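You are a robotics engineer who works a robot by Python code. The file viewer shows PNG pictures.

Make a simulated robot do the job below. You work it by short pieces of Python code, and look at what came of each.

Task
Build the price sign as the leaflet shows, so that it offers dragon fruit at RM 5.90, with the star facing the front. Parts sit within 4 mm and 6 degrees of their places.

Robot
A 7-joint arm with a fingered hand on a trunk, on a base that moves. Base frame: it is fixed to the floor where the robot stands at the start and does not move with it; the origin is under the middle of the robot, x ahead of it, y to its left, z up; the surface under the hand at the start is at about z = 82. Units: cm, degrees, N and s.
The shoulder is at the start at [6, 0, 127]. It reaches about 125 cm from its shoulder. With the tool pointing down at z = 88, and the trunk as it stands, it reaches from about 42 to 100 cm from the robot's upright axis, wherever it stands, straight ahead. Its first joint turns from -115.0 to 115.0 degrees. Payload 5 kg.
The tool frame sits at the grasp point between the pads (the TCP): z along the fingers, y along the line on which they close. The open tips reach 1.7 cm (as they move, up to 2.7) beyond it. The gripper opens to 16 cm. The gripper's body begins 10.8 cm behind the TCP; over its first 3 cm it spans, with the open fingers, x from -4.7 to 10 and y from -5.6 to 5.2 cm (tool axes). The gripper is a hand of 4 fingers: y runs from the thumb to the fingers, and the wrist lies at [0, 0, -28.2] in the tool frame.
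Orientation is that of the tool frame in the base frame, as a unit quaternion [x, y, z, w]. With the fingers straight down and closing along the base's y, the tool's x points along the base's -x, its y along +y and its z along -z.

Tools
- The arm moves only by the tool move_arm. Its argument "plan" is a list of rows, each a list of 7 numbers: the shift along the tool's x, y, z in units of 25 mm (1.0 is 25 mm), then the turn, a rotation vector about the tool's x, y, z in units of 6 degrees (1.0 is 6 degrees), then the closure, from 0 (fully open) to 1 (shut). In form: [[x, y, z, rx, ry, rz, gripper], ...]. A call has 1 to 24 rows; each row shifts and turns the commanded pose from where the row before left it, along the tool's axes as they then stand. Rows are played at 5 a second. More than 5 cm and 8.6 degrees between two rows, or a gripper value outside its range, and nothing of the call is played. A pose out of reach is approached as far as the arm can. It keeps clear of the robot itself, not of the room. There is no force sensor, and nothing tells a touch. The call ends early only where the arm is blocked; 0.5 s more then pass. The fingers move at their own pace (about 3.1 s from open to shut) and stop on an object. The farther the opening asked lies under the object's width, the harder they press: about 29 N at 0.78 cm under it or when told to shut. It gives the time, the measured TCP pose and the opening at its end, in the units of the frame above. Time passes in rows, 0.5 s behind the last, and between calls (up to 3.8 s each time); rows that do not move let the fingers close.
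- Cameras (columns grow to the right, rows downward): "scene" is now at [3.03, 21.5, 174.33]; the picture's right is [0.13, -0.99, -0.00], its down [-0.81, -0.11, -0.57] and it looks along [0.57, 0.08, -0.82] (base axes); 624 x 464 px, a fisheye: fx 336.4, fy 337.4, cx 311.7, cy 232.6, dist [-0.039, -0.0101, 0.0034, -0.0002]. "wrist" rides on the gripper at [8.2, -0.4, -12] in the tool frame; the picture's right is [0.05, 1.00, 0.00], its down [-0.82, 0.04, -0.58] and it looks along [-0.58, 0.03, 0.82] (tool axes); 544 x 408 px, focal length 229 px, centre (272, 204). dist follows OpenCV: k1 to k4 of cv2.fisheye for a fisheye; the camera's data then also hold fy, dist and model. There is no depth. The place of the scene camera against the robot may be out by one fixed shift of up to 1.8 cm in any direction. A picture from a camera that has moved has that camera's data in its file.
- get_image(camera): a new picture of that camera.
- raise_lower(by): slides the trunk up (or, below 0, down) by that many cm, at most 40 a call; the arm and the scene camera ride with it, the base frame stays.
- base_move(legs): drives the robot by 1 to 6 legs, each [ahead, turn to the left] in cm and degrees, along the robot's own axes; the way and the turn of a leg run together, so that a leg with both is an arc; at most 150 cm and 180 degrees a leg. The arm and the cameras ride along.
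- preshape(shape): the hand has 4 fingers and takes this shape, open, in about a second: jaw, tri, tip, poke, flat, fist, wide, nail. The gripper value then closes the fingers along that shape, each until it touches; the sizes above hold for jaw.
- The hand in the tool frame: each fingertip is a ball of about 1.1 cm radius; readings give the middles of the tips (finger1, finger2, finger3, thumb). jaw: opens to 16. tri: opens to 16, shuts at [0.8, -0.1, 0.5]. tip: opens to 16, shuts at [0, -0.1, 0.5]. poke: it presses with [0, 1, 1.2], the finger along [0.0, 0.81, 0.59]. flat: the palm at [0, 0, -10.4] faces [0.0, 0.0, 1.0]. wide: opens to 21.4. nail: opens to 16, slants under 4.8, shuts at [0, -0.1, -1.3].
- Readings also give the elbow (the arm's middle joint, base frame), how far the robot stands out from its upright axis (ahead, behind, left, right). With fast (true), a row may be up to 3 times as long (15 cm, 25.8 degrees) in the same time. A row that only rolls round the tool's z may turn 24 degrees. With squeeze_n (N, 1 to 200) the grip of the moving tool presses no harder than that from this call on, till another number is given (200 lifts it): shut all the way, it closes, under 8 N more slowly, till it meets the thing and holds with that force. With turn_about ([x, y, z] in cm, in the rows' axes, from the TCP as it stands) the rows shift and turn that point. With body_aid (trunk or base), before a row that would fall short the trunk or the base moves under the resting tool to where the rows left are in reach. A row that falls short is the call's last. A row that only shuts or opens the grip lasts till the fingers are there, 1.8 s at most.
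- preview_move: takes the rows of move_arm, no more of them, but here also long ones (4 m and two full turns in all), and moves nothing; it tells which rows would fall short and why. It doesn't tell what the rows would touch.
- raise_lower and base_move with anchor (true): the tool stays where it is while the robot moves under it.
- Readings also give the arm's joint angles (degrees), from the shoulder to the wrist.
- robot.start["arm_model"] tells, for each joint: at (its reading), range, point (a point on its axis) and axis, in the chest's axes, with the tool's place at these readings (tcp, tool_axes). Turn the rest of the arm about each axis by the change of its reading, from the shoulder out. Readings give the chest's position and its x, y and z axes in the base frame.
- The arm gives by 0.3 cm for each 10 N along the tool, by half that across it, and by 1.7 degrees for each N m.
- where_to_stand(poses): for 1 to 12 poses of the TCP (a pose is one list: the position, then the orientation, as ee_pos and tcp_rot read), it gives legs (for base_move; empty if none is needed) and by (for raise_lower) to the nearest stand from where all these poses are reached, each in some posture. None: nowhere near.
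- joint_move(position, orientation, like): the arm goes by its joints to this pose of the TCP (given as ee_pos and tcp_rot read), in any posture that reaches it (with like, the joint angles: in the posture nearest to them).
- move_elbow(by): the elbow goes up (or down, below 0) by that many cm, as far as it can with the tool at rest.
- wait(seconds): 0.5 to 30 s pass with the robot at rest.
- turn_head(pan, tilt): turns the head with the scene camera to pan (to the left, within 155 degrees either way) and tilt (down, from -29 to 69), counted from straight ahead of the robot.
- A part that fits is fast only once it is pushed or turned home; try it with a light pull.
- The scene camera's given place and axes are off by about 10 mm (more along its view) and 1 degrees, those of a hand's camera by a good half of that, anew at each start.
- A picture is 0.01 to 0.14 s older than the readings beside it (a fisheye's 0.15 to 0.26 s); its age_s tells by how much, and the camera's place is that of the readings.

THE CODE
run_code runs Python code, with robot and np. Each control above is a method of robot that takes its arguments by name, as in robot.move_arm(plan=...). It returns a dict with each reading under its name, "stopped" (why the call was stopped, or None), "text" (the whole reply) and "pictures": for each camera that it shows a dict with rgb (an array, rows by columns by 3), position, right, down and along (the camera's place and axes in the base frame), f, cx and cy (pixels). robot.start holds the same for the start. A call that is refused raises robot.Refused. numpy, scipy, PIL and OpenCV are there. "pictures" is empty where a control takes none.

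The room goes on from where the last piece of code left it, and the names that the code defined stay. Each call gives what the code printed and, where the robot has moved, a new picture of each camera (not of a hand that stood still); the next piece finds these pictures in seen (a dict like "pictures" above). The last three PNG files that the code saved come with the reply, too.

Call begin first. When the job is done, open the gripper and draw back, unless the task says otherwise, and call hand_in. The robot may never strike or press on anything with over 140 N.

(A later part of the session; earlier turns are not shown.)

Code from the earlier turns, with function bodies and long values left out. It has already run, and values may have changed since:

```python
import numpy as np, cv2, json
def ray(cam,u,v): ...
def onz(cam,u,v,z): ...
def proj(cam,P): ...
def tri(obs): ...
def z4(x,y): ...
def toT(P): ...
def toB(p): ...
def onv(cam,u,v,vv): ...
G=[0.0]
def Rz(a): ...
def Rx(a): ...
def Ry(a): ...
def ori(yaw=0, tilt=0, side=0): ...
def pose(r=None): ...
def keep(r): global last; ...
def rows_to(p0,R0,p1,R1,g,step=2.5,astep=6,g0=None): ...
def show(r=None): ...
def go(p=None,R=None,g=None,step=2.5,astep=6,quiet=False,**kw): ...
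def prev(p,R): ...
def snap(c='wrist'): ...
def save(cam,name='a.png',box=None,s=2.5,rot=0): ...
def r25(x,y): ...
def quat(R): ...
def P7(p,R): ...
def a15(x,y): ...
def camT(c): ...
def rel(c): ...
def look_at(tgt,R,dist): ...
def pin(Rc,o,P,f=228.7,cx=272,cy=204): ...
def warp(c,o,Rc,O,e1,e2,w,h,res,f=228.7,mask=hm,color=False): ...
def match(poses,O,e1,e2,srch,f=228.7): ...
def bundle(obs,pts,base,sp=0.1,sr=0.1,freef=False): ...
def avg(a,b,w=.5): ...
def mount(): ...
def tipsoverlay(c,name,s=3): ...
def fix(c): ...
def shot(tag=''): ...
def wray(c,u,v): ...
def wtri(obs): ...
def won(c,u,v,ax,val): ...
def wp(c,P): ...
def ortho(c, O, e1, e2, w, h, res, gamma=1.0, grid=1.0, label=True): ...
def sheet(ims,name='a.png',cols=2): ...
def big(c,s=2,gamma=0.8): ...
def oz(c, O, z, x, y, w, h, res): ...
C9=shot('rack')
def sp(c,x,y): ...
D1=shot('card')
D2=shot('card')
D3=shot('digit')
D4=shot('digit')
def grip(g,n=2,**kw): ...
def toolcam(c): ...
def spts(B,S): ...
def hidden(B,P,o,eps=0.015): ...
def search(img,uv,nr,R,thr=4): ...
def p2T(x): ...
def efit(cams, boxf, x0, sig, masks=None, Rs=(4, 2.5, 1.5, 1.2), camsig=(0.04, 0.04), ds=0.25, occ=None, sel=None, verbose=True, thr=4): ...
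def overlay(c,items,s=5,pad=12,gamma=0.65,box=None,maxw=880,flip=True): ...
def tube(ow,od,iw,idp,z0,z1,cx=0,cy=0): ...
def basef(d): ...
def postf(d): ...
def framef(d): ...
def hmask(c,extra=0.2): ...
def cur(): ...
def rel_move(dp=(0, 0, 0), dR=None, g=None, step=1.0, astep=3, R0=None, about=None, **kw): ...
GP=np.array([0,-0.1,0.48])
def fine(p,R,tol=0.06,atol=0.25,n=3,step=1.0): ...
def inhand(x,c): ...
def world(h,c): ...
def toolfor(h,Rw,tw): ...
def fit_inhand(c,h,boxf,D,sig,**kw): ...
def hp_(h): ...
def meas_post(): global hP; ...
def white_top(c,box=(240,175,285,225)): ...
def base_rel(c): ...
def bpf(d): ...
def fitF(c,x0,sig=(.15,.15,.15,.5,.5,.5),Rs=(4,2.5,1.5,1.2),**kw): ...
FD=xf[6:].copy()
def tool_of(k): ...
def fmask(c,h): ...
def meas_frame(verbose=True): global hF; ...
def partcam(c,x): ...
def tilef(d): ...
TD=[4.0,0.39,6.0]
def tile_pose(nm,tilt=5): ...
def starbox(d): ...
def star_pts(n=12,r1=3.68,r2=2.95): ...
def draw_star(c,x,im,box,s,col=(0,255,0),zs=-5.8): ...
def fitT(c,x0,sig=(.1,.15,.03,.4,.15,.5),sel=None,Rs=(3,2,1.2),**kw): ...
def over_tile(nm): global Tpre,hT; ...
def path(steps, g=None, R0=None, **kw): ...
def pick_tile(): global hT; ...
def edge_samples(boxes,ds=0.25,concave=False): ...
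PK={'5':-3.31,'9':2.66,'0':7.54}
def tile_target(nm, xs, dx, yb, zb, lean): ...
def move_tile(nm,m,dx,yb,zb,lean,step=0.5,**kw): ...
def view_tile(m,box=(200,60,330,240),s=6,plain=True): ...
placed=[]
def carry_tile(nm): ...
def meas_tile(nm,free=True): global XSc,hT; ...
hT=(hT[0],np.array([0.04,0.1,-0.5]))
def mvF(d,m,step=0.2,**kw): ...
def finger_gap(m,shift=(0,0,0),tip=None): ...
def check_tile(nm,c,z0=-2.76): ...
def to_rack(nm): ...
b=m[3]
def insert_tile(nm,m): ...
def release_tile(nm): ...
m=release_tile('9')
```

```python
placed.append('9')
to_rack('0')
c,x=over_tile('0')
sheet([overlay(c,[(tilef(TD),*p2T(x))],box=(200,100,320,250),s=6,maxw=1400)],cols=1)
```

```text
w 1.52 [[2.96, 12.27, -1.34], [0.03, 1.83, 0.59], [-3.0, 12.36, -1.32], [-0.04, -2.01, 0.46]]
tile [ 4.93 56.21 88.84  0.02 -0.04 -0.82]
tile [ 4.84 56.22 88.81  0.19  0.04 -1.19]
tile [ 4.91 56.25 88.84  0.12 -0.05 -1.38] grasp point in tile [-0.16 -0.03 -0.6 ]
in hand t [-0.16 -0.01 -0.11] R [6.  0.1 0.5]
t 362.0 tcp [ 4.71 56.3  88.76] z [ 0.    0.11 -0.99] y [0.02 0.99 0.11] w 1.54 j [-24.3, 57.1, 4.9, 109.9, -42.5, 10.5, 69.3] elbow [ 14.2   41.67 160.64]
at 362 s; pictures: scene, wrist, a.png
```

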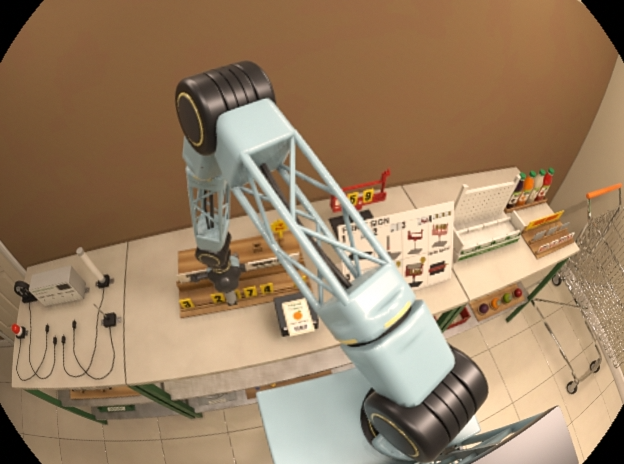

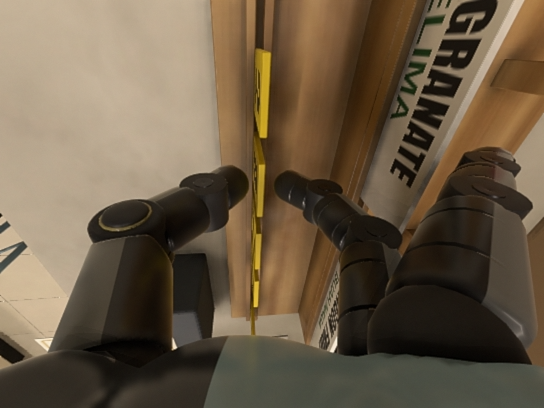

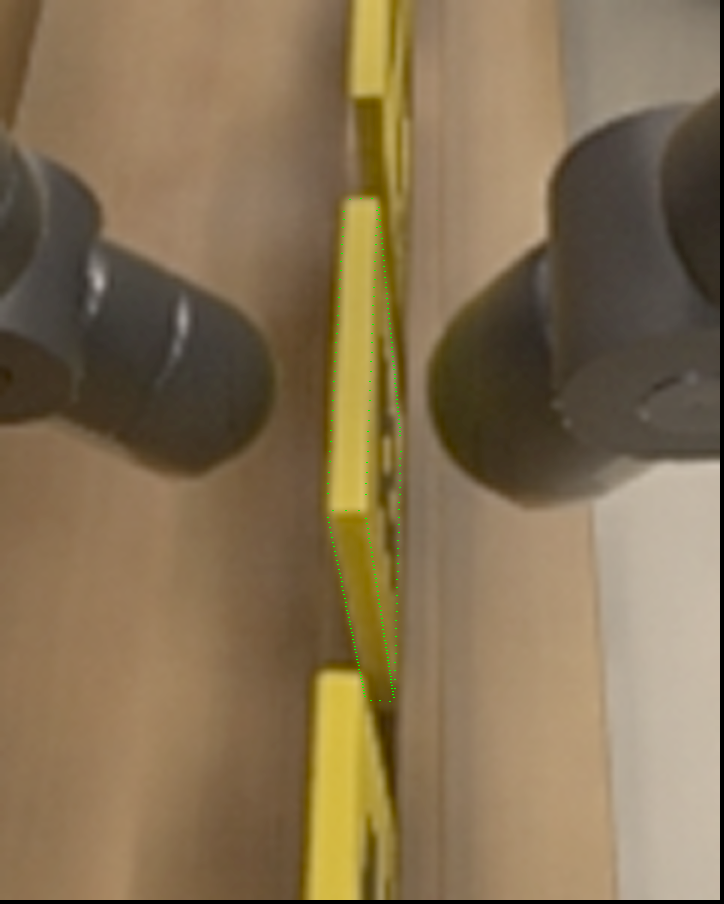

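```python
rel_move([0,0,-0.07]); Tpre=shot(); hT=inhand(fitT(Tpre,world(hT,Tpre),sig=(.1,.1,.05,.3,.1,.3),sel=lambda P,S:P[:,2]>-4.8),Tpre)
c,x=pick_tile(); cpick=c
XSc=np.array([54.9,77.28,92.5,0.7,-1.2,2.4])
carry_tile('0')
m=meas_tile('0')
move_tile('0',m,0.05,-1.14,1.5,7.5,step=1); m=meas_tile('0')
sheet([overlay(cpick,[],box=(180,0,544,300),s=2.5,maxw=1400),overlay(m[0],[(tilef(TD),*p2T(m[1])),(framef(FD),*p2T(m[2]))],box=(220,30,320,260),s=6,maxw=1400)])
```

```text
w 0.98 [[2.96, 12.22, -1.22], [0.05, 1.41, 0.63], [-3.01, 12.25, -1.22], [0.03, -1.71, 0.38]]
0.0 [[2.96, 9.51, 0.41], [-0.01, 0.98, 0.59], [-3.01, 9.49, 0.36], [-0.01, -1.1, 0.35]]
in hand t [-0.14  0.2  -0.29] R [ 7.57  1.33 -0.09]
t 374.6 tcp [ 62.21  75.37 109.56] z [ 0.03  0.28 -0.96] y [-0.05  0.96  0.28] w 0.0 j [43.7, 49.6, 29.4, 93.8, -35.9, 28.7, 0.6] elbow [ 58.84  32.42 166.45]
   err [-0.13  0.07 -0.09] [-0.19  0.21 -0.32]
bottom [ 0.05 -0.95  5.1 ] angles [ 7.12 -0.27  1.19] | frame [55.08 77.33 92.56  1.44 -1.4   1.67] | h [ 0.    0.22 -0.56] [ 7.91  1.   -0.33]
bottom [ 0.05 -1.09  1.51] angles [ 7.55  0.11 -0.71] | frame [55.11 77.23 92.6   0.99 -1.44  1.91] | h [-0.02  0.22 -0.51] [8.37 1.08 0.18]
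at 376 s; pictures: scene, wrist, a.png
```

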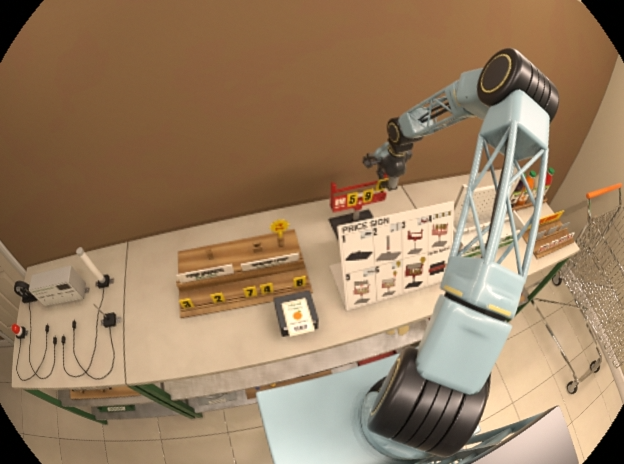

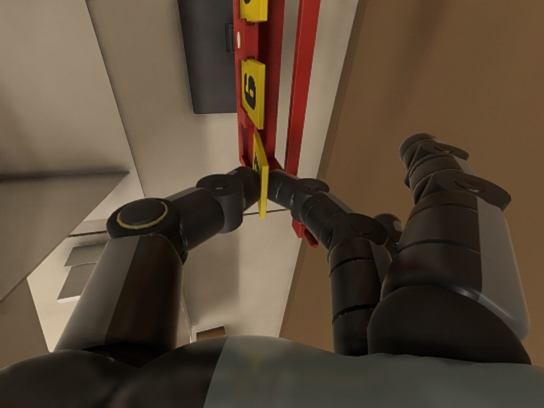

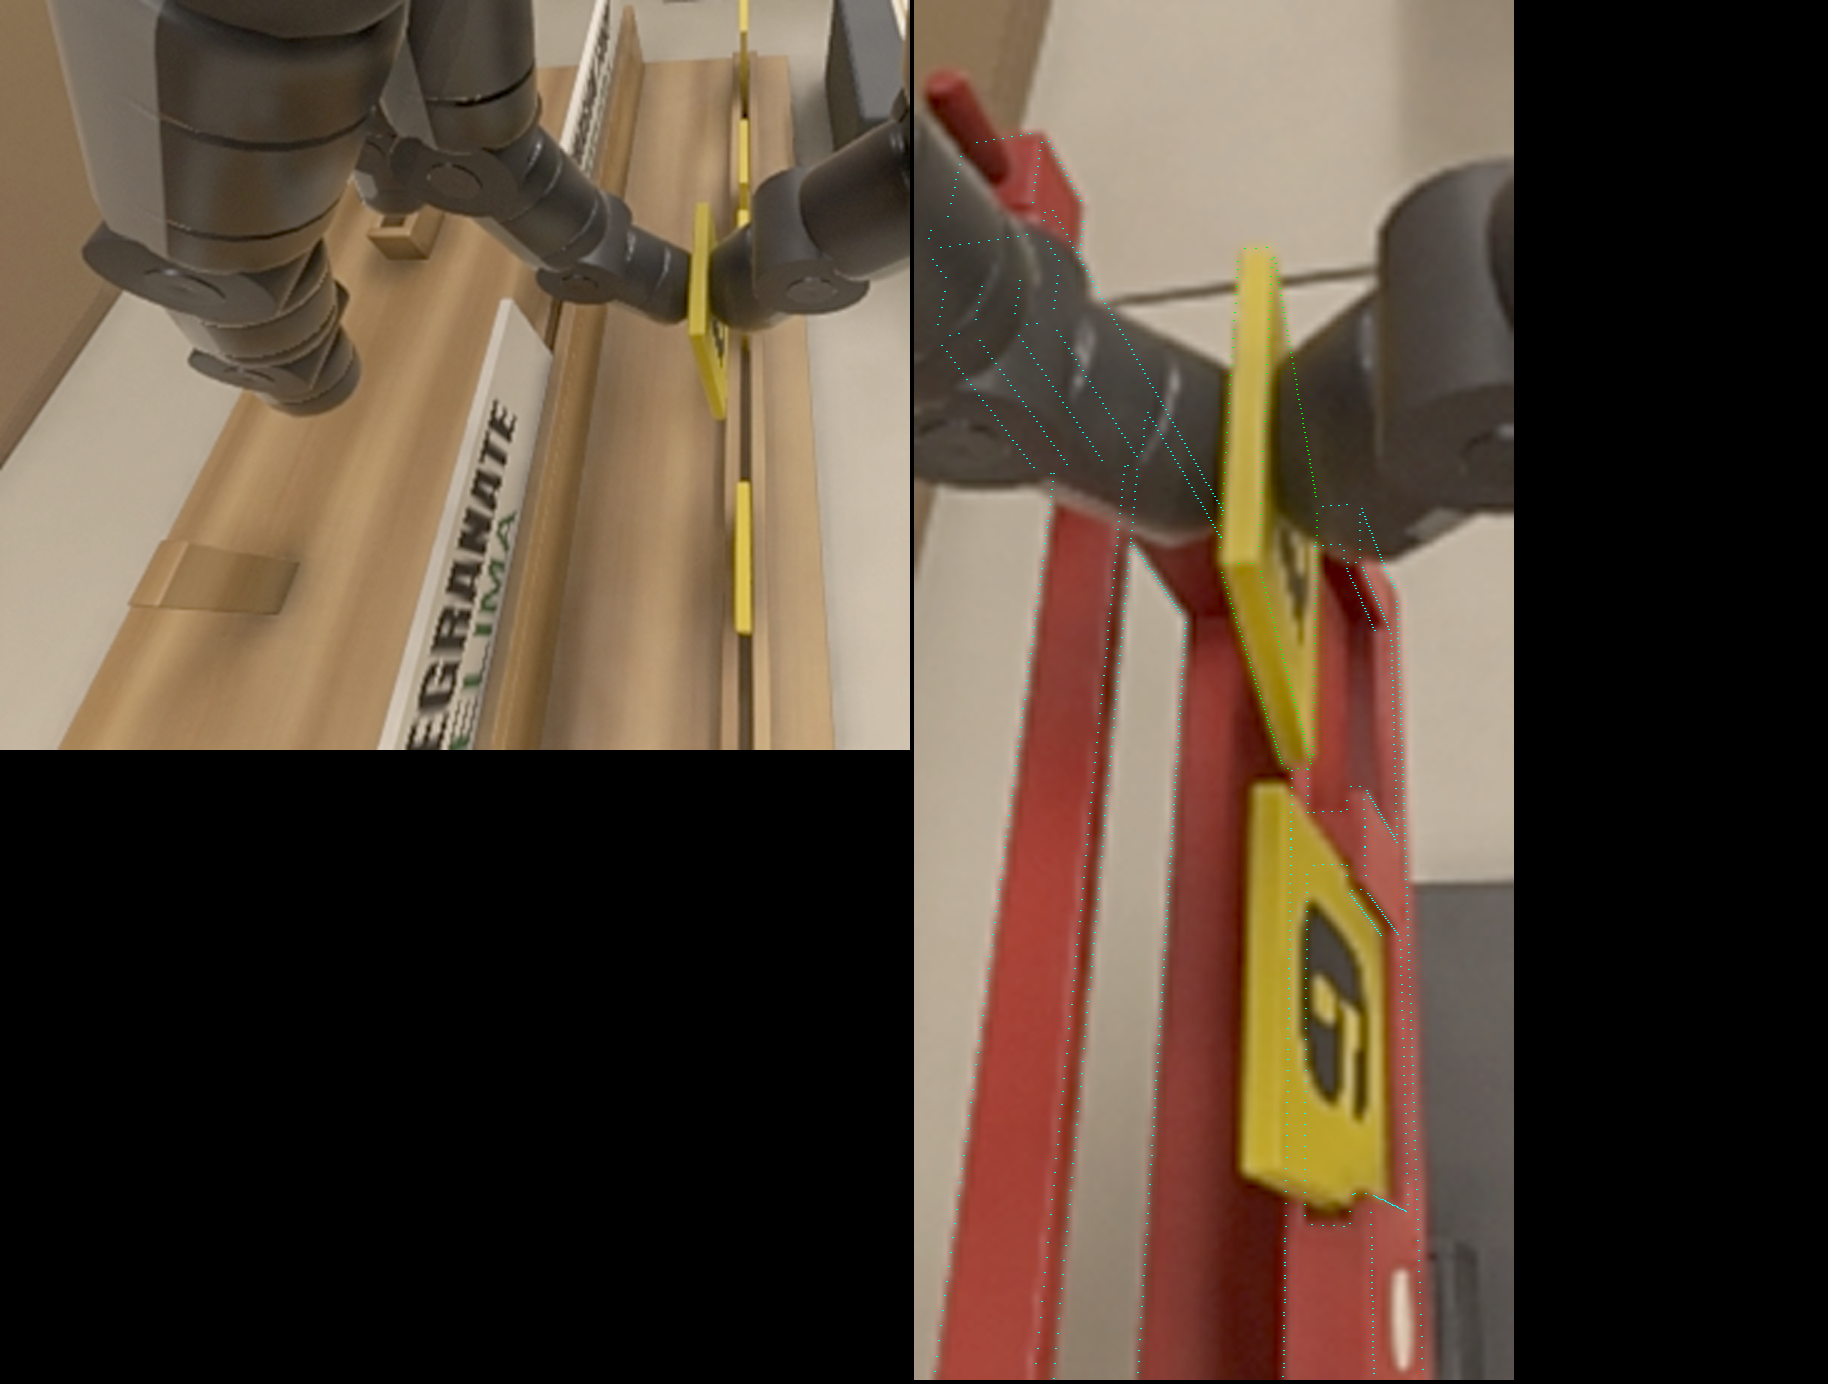

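```python
move_tile('0',m,0.0,-1.16,0.25,7.5,step=0.5); m=meas_tile('0')
b=m[3]
if np.hypot(b[0],b[1]+1.16)>0.04 or abs(b[2]-0.22)>0.1: mvF([-b[0],-1.16-b[1],0.22-b[2]],m); m=meas_tile('0')
view_tile(m,box=(230,110,280,185),s=15)
```

```text
bottom [-0.08 -1.26  0.21] angles [ 7.49  0.53 -0.08] | frame [55.11 77.36 92.52  1.05 -1.45  1.84] | h [-0.05  0.22 -0.43] [8.44 1.4  0.22]
bottom [ 0.01 -1.12  0.14] angles [ 7.48  0.39 -0.18] | frame [55.23 77.27 92.55  1.07 -1.58  1.89] | h [-0.06  0.22 -0.41] [8.46 1.27 0.29]
at 377 s; pictures: scene, wrist, a.png
```

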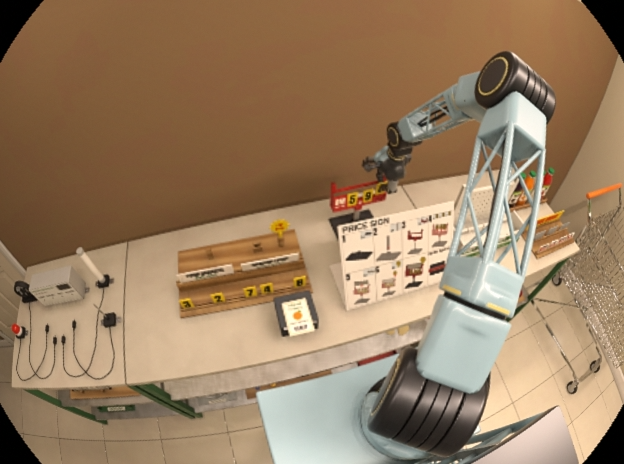

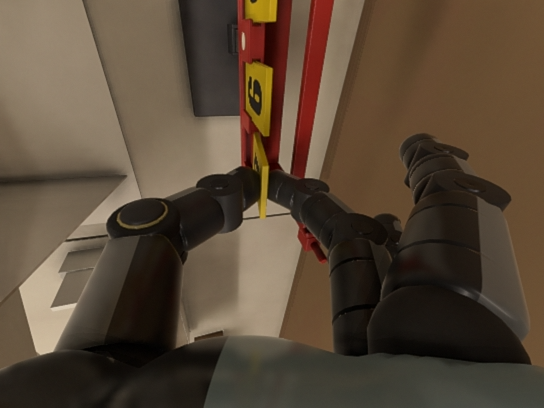

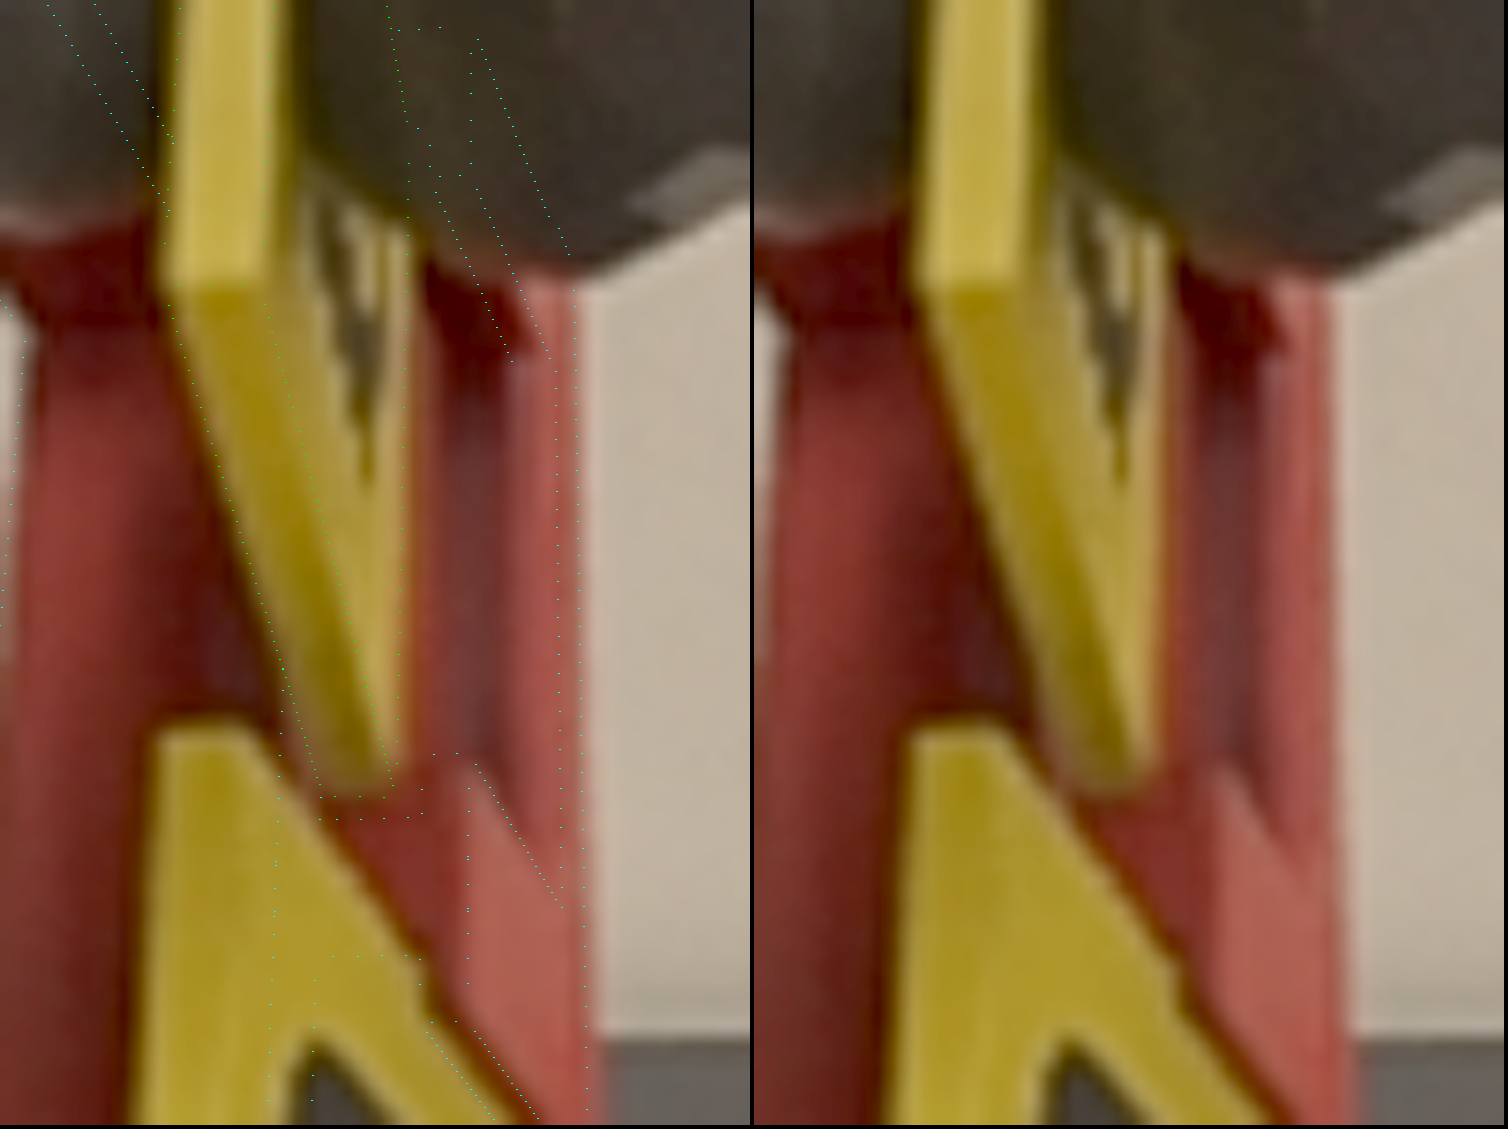

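```python
m0=m; b=m[3]; mvF([-b[0],-1.15-b[1],0],m)
mvF([0,0.01,-0.4-b[2]],m,step=0.15); m=meas_tile('0',False)
def redview(c,box,s):
    x0,y0,x1,y1=box; r=c['rgb'][y0:y1,x0:x1].astype(float); im=np.clip((r-[60,10,10])*[1.6,3.2,3.2],0,255).astype(np.uint8)
    return np.ascontiguousarray(cv2.resize(im,None,fx=s,fy=s,interpolation=cv2.INTER_CUBIC)[::-1,::-1])
sheet([redview(q[0],(230,110,280,185),14) for q in (m0,m)])
```

```text
bottom [ 0.07 -1.12 -0.28] angles [ 7.45  0.55 -0.15] | frame [55.07 77.33 92.53  1.01 -1.56  1.82] | h [-0.06  0.22 -0.43] [8.46 1.27 0.3 ]
at 379 s; pictures: scene, wrist, a.png
```

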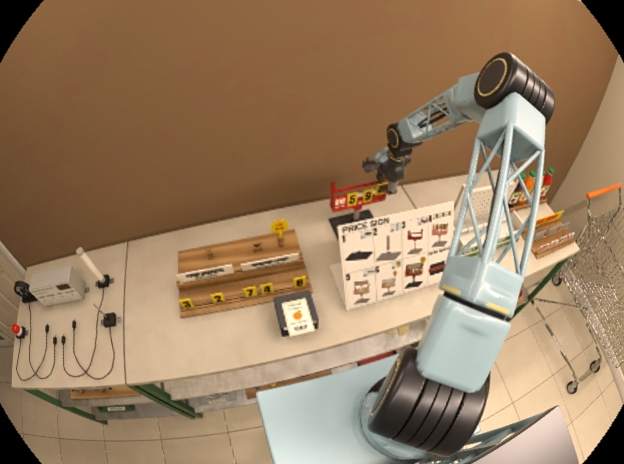

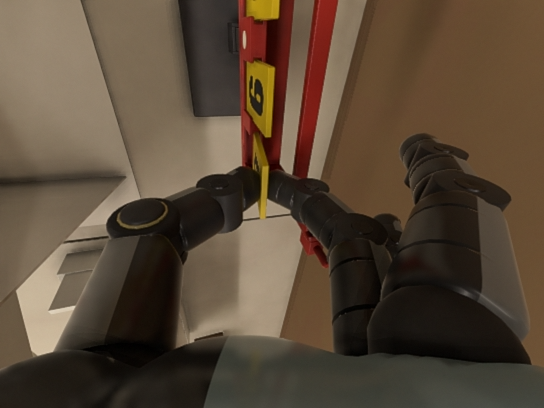

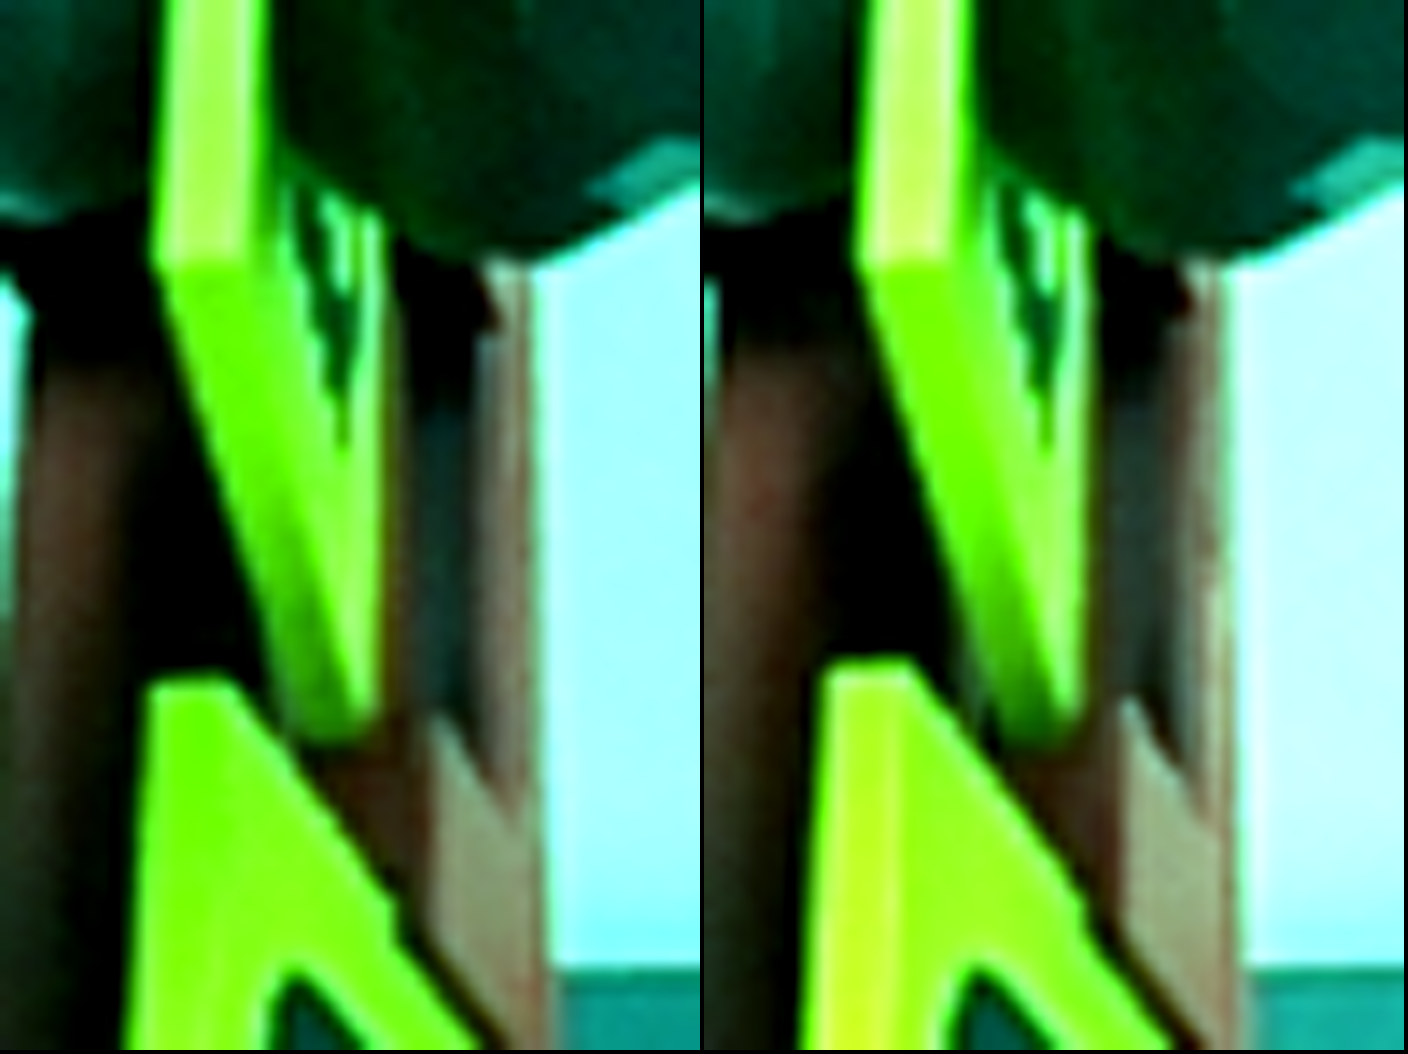

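```python
mvF([-0.03,0.04,-1.0-m[3][2]],m,step=0.15); m=meas_tile('0',False); print(finger_gap(m))
view_tile(m,box=(220,90,310,240),s=8)
```

```text
bottom [ 0.11 -1.04 -1.01] angles [7.64 0.37 0.4 ] | frame [55.19 77.28 92.5   0.77 -1.33  1.29] | h [-0.05  0.22 -0.46] [8.51 1.27 0.29]
(0.43, array([-0.81, 10.55]))
at 380 s; pictures: scene, wrist, a.png
```

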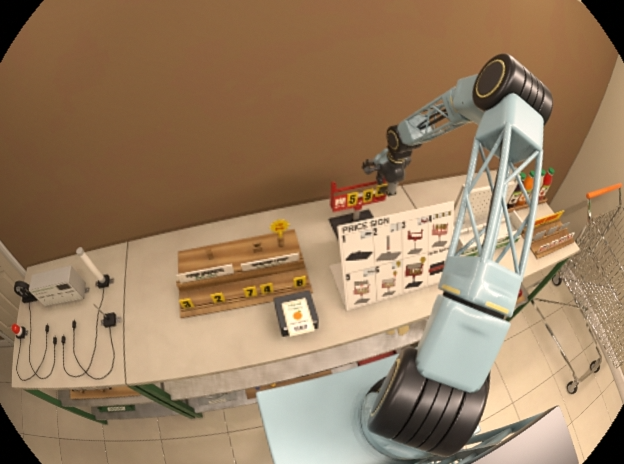

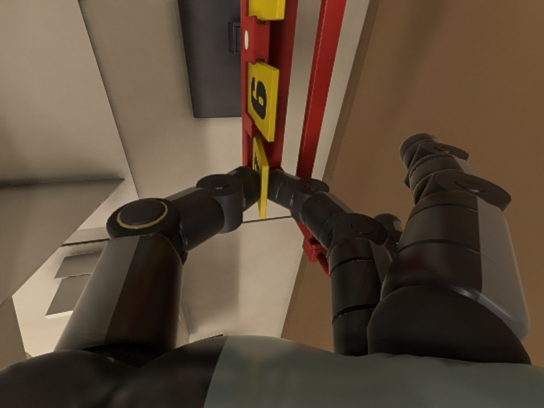

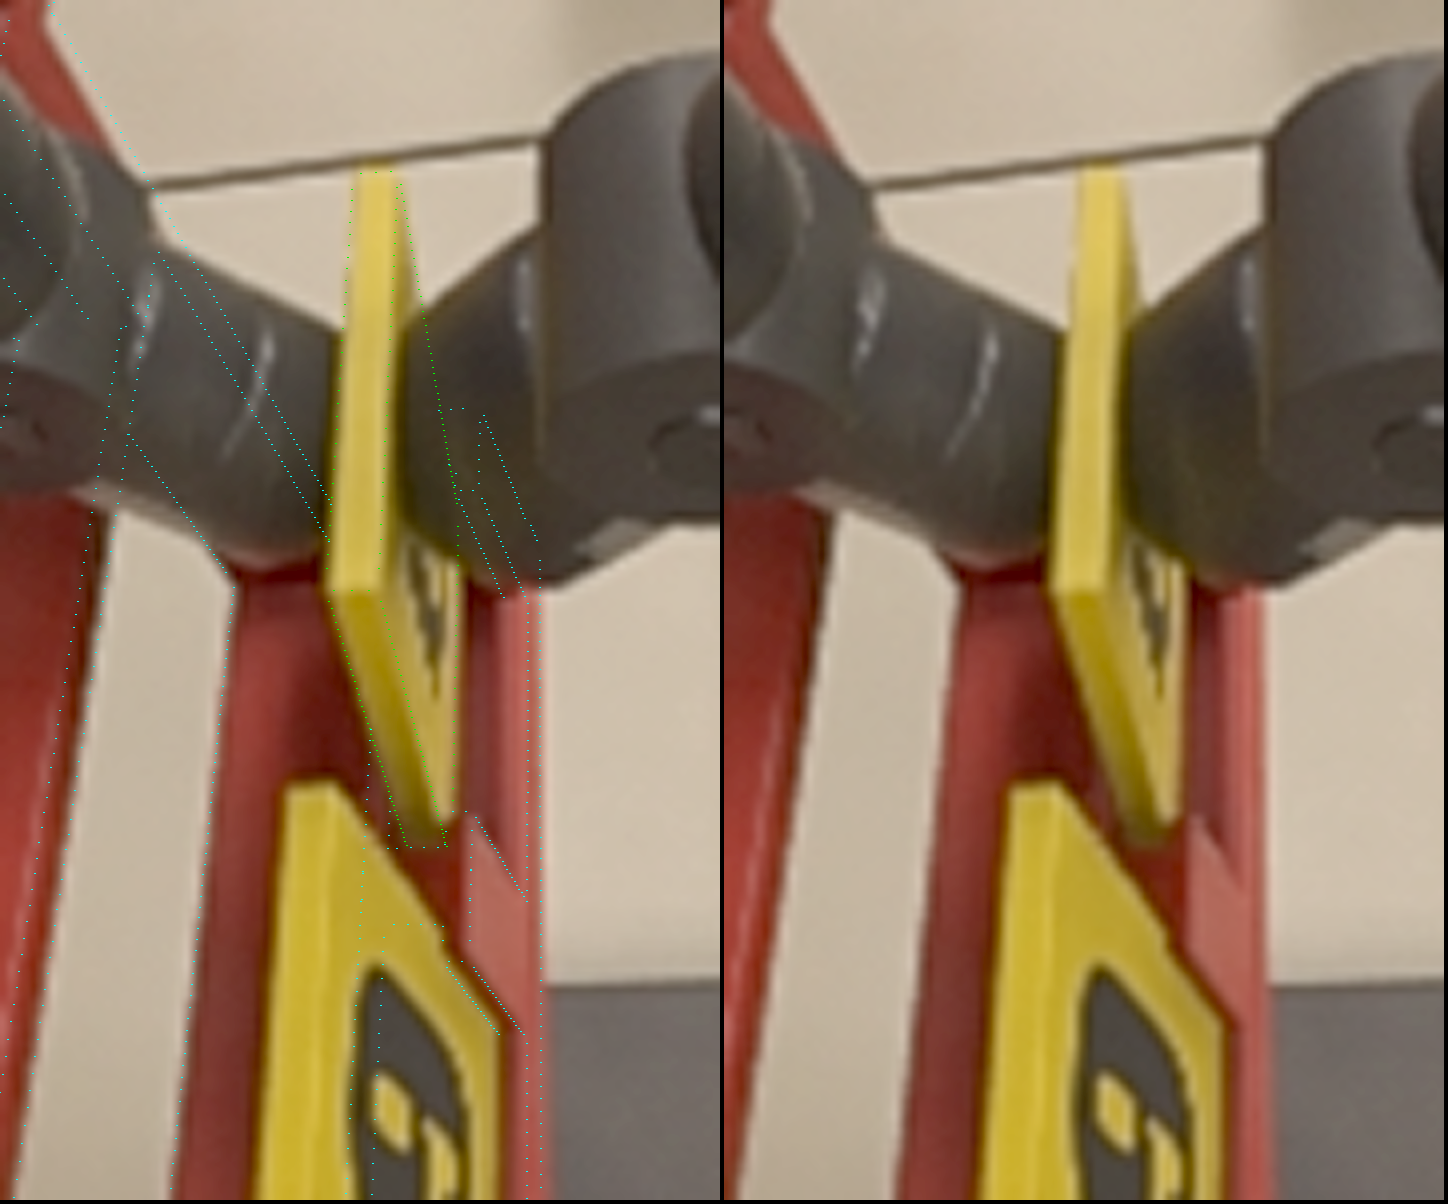

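```python
grip(0.94,2)
path([(0,.03,.25),(0,.05,.25),(0,.05,.3),(0,0,.4),(0,0,.6),(0,0,1.0),(0,0,1.0)]); placed.append('0')
p0,R0=pose(); go([p0[0]-1,p0[1]-1,116],R0,step=2,quiet=True)
keep(robot.preshape(shape='jaw'));G[0]=0
go([55,78,115],ori(-45,5),step=3,astep=8,quiet=True); K1=shot()
go([56,78,114],ori(0,8),step=3,astep=8,quiet=True); K2=shot()
go([56,74,113],ori(0,25)); K3=shot()
go([56,73.5,108.5],ori(0,35)); K4=shot()
sheet([big(K4,2.5,0.75)[400:,250:1150],big(K3,2.5,0.75)[400:,250:1150]],cols=1)
```

```text
w 0.92 [[2.99, 12.27, -1.34], [0.05, 1.54, 0.57], [-2.96, 12.18, -1.25], [0.07, -1.68, 0.45]]
t 390.8 tcp [ 55.96  73.91 113.14] z [ 0.    0.42 -0.91] y [-1.  0. -0.] w 16.0 j [53.8, 47.9, 44.9, 105.8, -63.8, 23.2, -59.4] elbow [ 62.26  27.34 168.55]
   err [-0.04 -0.09  0.14] [-0.02  0.17  0.27]
t 392.8 tcp [ 55.83  73.47 108.29] z [-0.    0.57 -0.82] y [-1. -0.  0.] w 16.0 j [55.7, 51.9, 42.7, 112.1, -118.7, 14.6, -9.4] elbow [ 64.88  26.95 165.17]
   err [-0.17 -0.03 -0.21] [ 0.02 -0.04 -0.15]
at 393 s; pictures: scene, wrist, a.png
```

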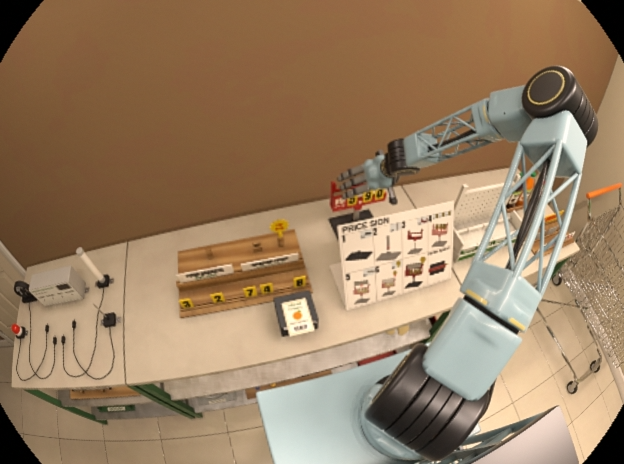

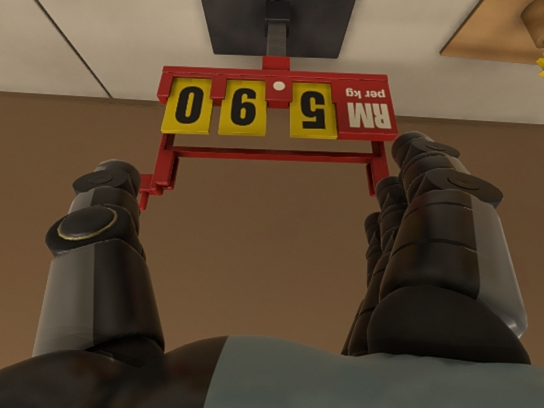

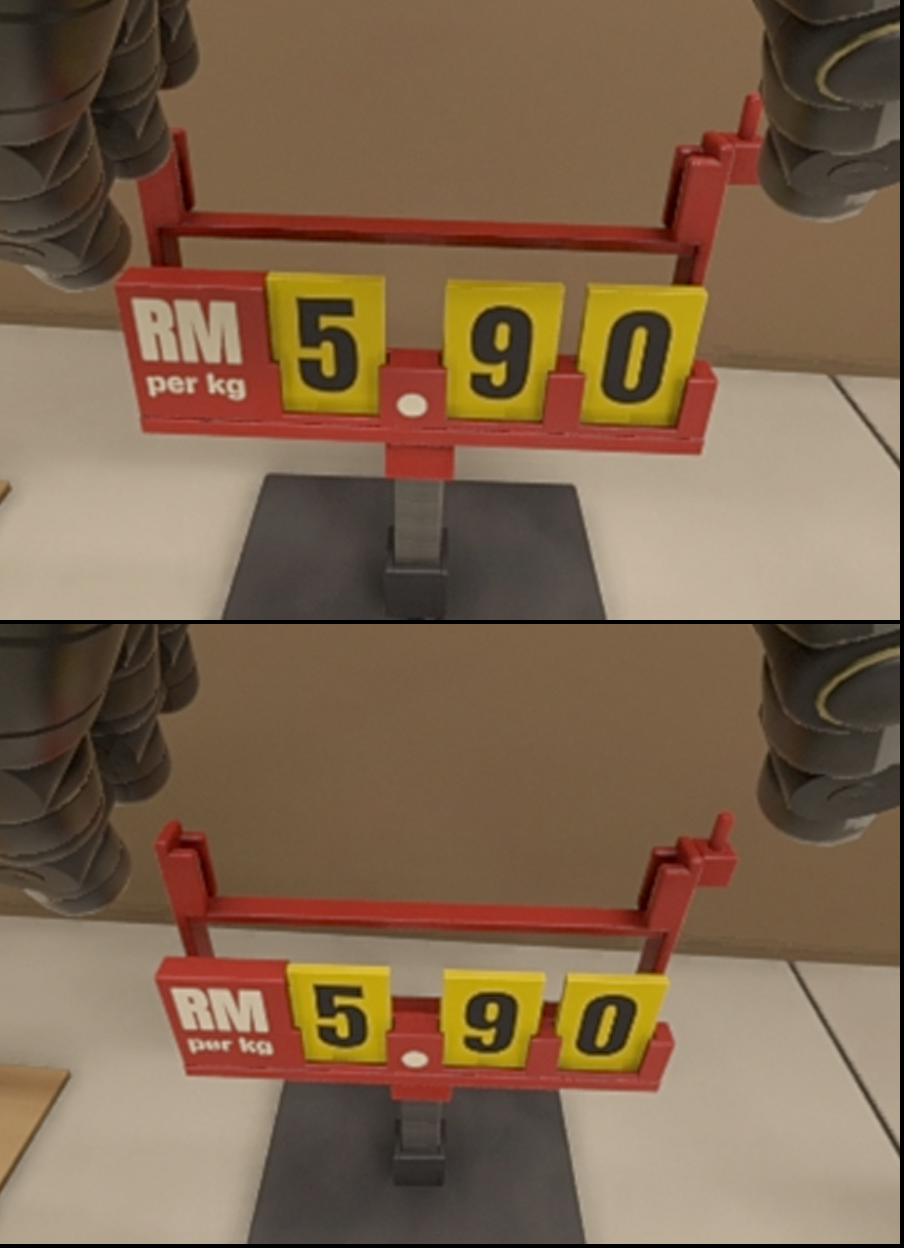

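```python
def signf(d):
    B=framef(FD)
    for i,k in enumerate('590'):
        x,y,z=d[3*i:3*i+3]; B.append((PK[k]+x-2,PK[k]+x+2,y-.195,y+.195,z-6,z))
    return B
go([56,73.5,114],ori(0,20),quiet=True)
xs,ck=efit([K1,K2,K3,K4],signf,[54.95,77.28,92.47,0.9,-1.4,2.0]+[0,-1.14,9.68]*3,[.2,.2,.1,1,1,1]+[.05,.05,.3]*3,Rs=(4,2.5,1.8,1.3),ds=0.25)
XSc=xs[:6].copy(); TS=xs[6:].copy()
xc,cc=efit([D1,D2,D3,C9,D4],tilef,[19.0,63.85,92.4,0,0,-1.1,19.5,0.4,5],[.2,.2,.1,2,.3,.5,.2,.05,0],Rs=(3,2,1.5,1.2),ds=0.2,sel=lambda P,S:P[:,2]>-4)
sheet([overlay(k,[(tilef(xc[6:]),*p2T(xc))],s=5,maxw=900) for k in cc[:4]]+[overlay(k,[(signf(TS),*p2T(XSc))],s=5,maxw=900) for k in ck[2:]],cols=2)
```

```text
fit [55.07 77.16 92.42  0.26 -0.21  1.75 -0.03 -1.14  9.81  0.07 -1.17  9.8  -0.02 -1.14  9.8 ] 
 sd [0.02 0.02 0.02 0.04 0.04 0.03 0.01 0.01 0.02 0.01 0.01 0.02 0.01 0.01 0.02] n 4673 mad px 0.28
fit [19.02 63.81 92.45  0.29  0.17 -0.97 19.53  0.39  5.  ] 
 sd [0.02 0.03 0.04 0.14 0.07 0.04 0.04 0.   0.  ] n 1165 mad px 0.17
at 395 s; pictures: scene, wrist, a.png
```

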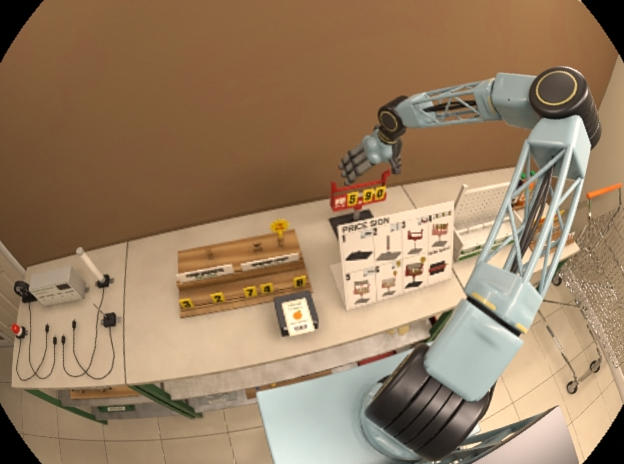

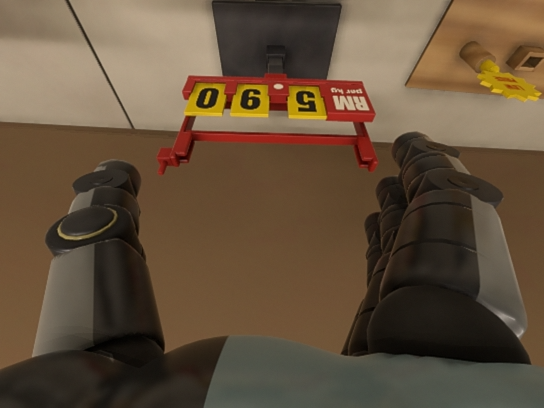

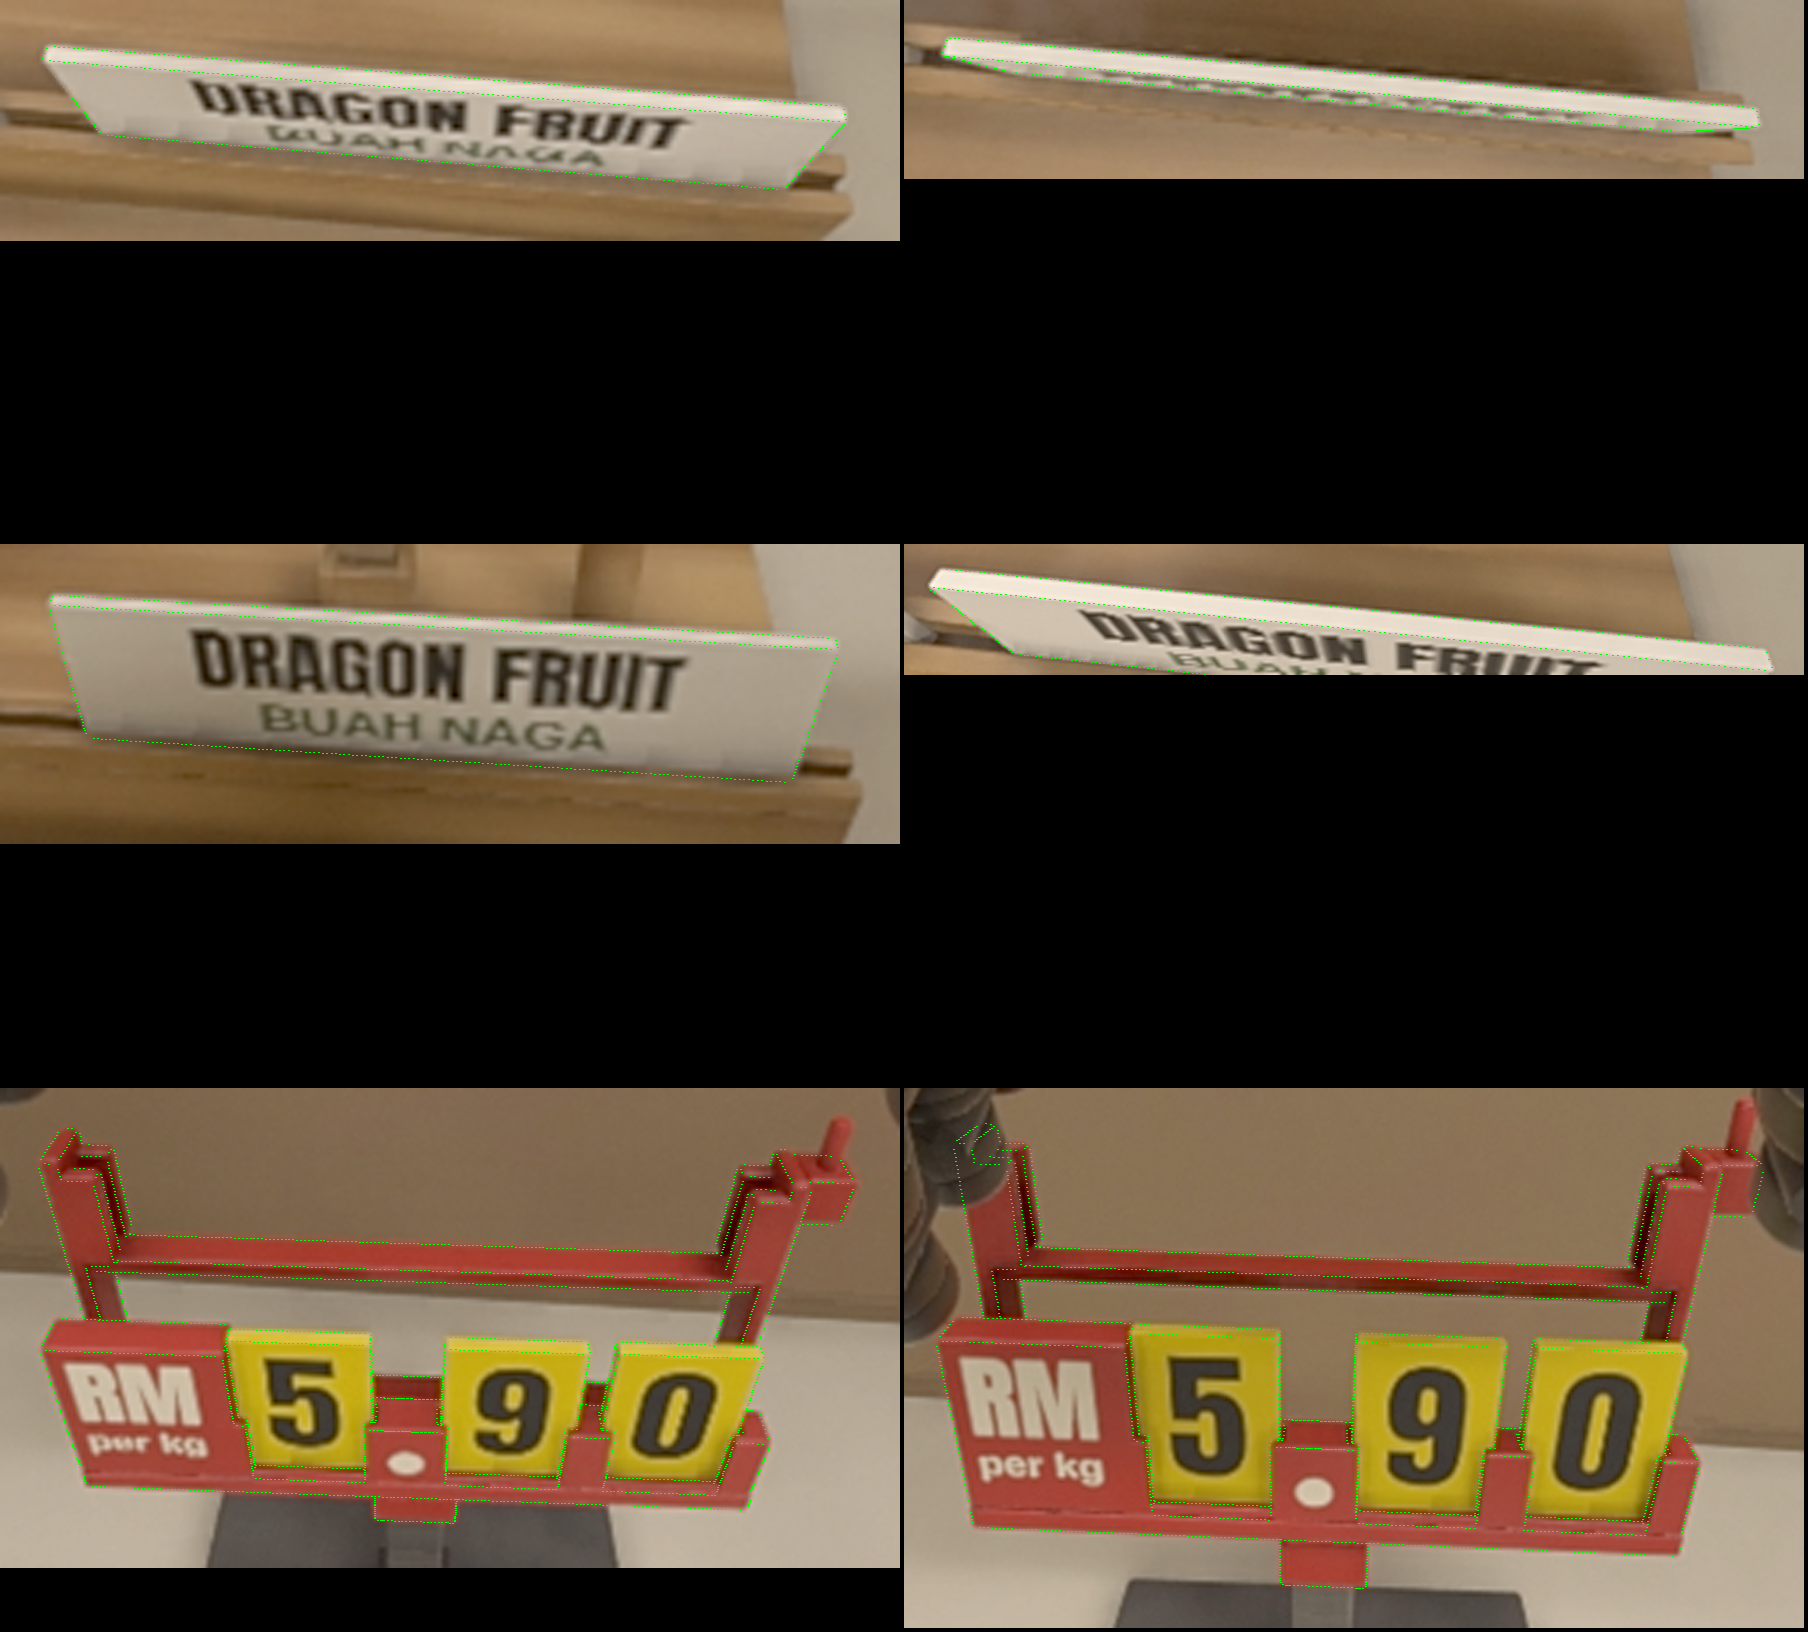

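```python
XC=np.array([19.02,63.83,92.42,0,0,-1.05]);CD=[19.5,0.39,5.3]
grip(0.86,3)
R=Rz(-1.05)@ori(-90,7); gC=XC[:3]+Rz(-1.05)@[-2.0,0,-0.9]; p=gC-R@GP
go([35,70,116],ori(-45,10),step=3.5,astep=8,quiet=True)
go(p+[0,0,14],R,step=3.5,astep=8,quiet=True)
go(p+[0,0,4],R,quiet=True); c=shot()
def fitC(c,x0,sig,sel=None,Rs=(3,2,1.2),dsig=(0,0,0),**kw):
    x,_=efit([c],tilef,list(x0[:6])+CD,list(sig)+list(dsig),masks=hmask(c,-0.1),camsig=None,Rs=Rs,sel=sel,ds=0.12,verbose=False,**kw); return x if any(dsig) else x[:6]
up=lambda P,S:P[:,2]>-4
x=fitC(c,XC,(.15,.2,.05,1.5,.1,.4),sel=up,Rs=(4,3,2,1.2)); print(x)
sheet([overlay(c,[(tilef(CD),*p2T(x))],box=(200,0,330,340),s=4,maxw=1500)],cols=1)
```

```text
w 2.24 [[2.94, 2.07, 0.63], [-0.07, 2.08, 0.53], [-3.0, 2.1, 0.61], [0.01, -2.3, 0.41]]
[18.95 63.75 92.49  4.53 -0.03 -2.59]
at 403 s; pictures: scene, wrist, a.png
```

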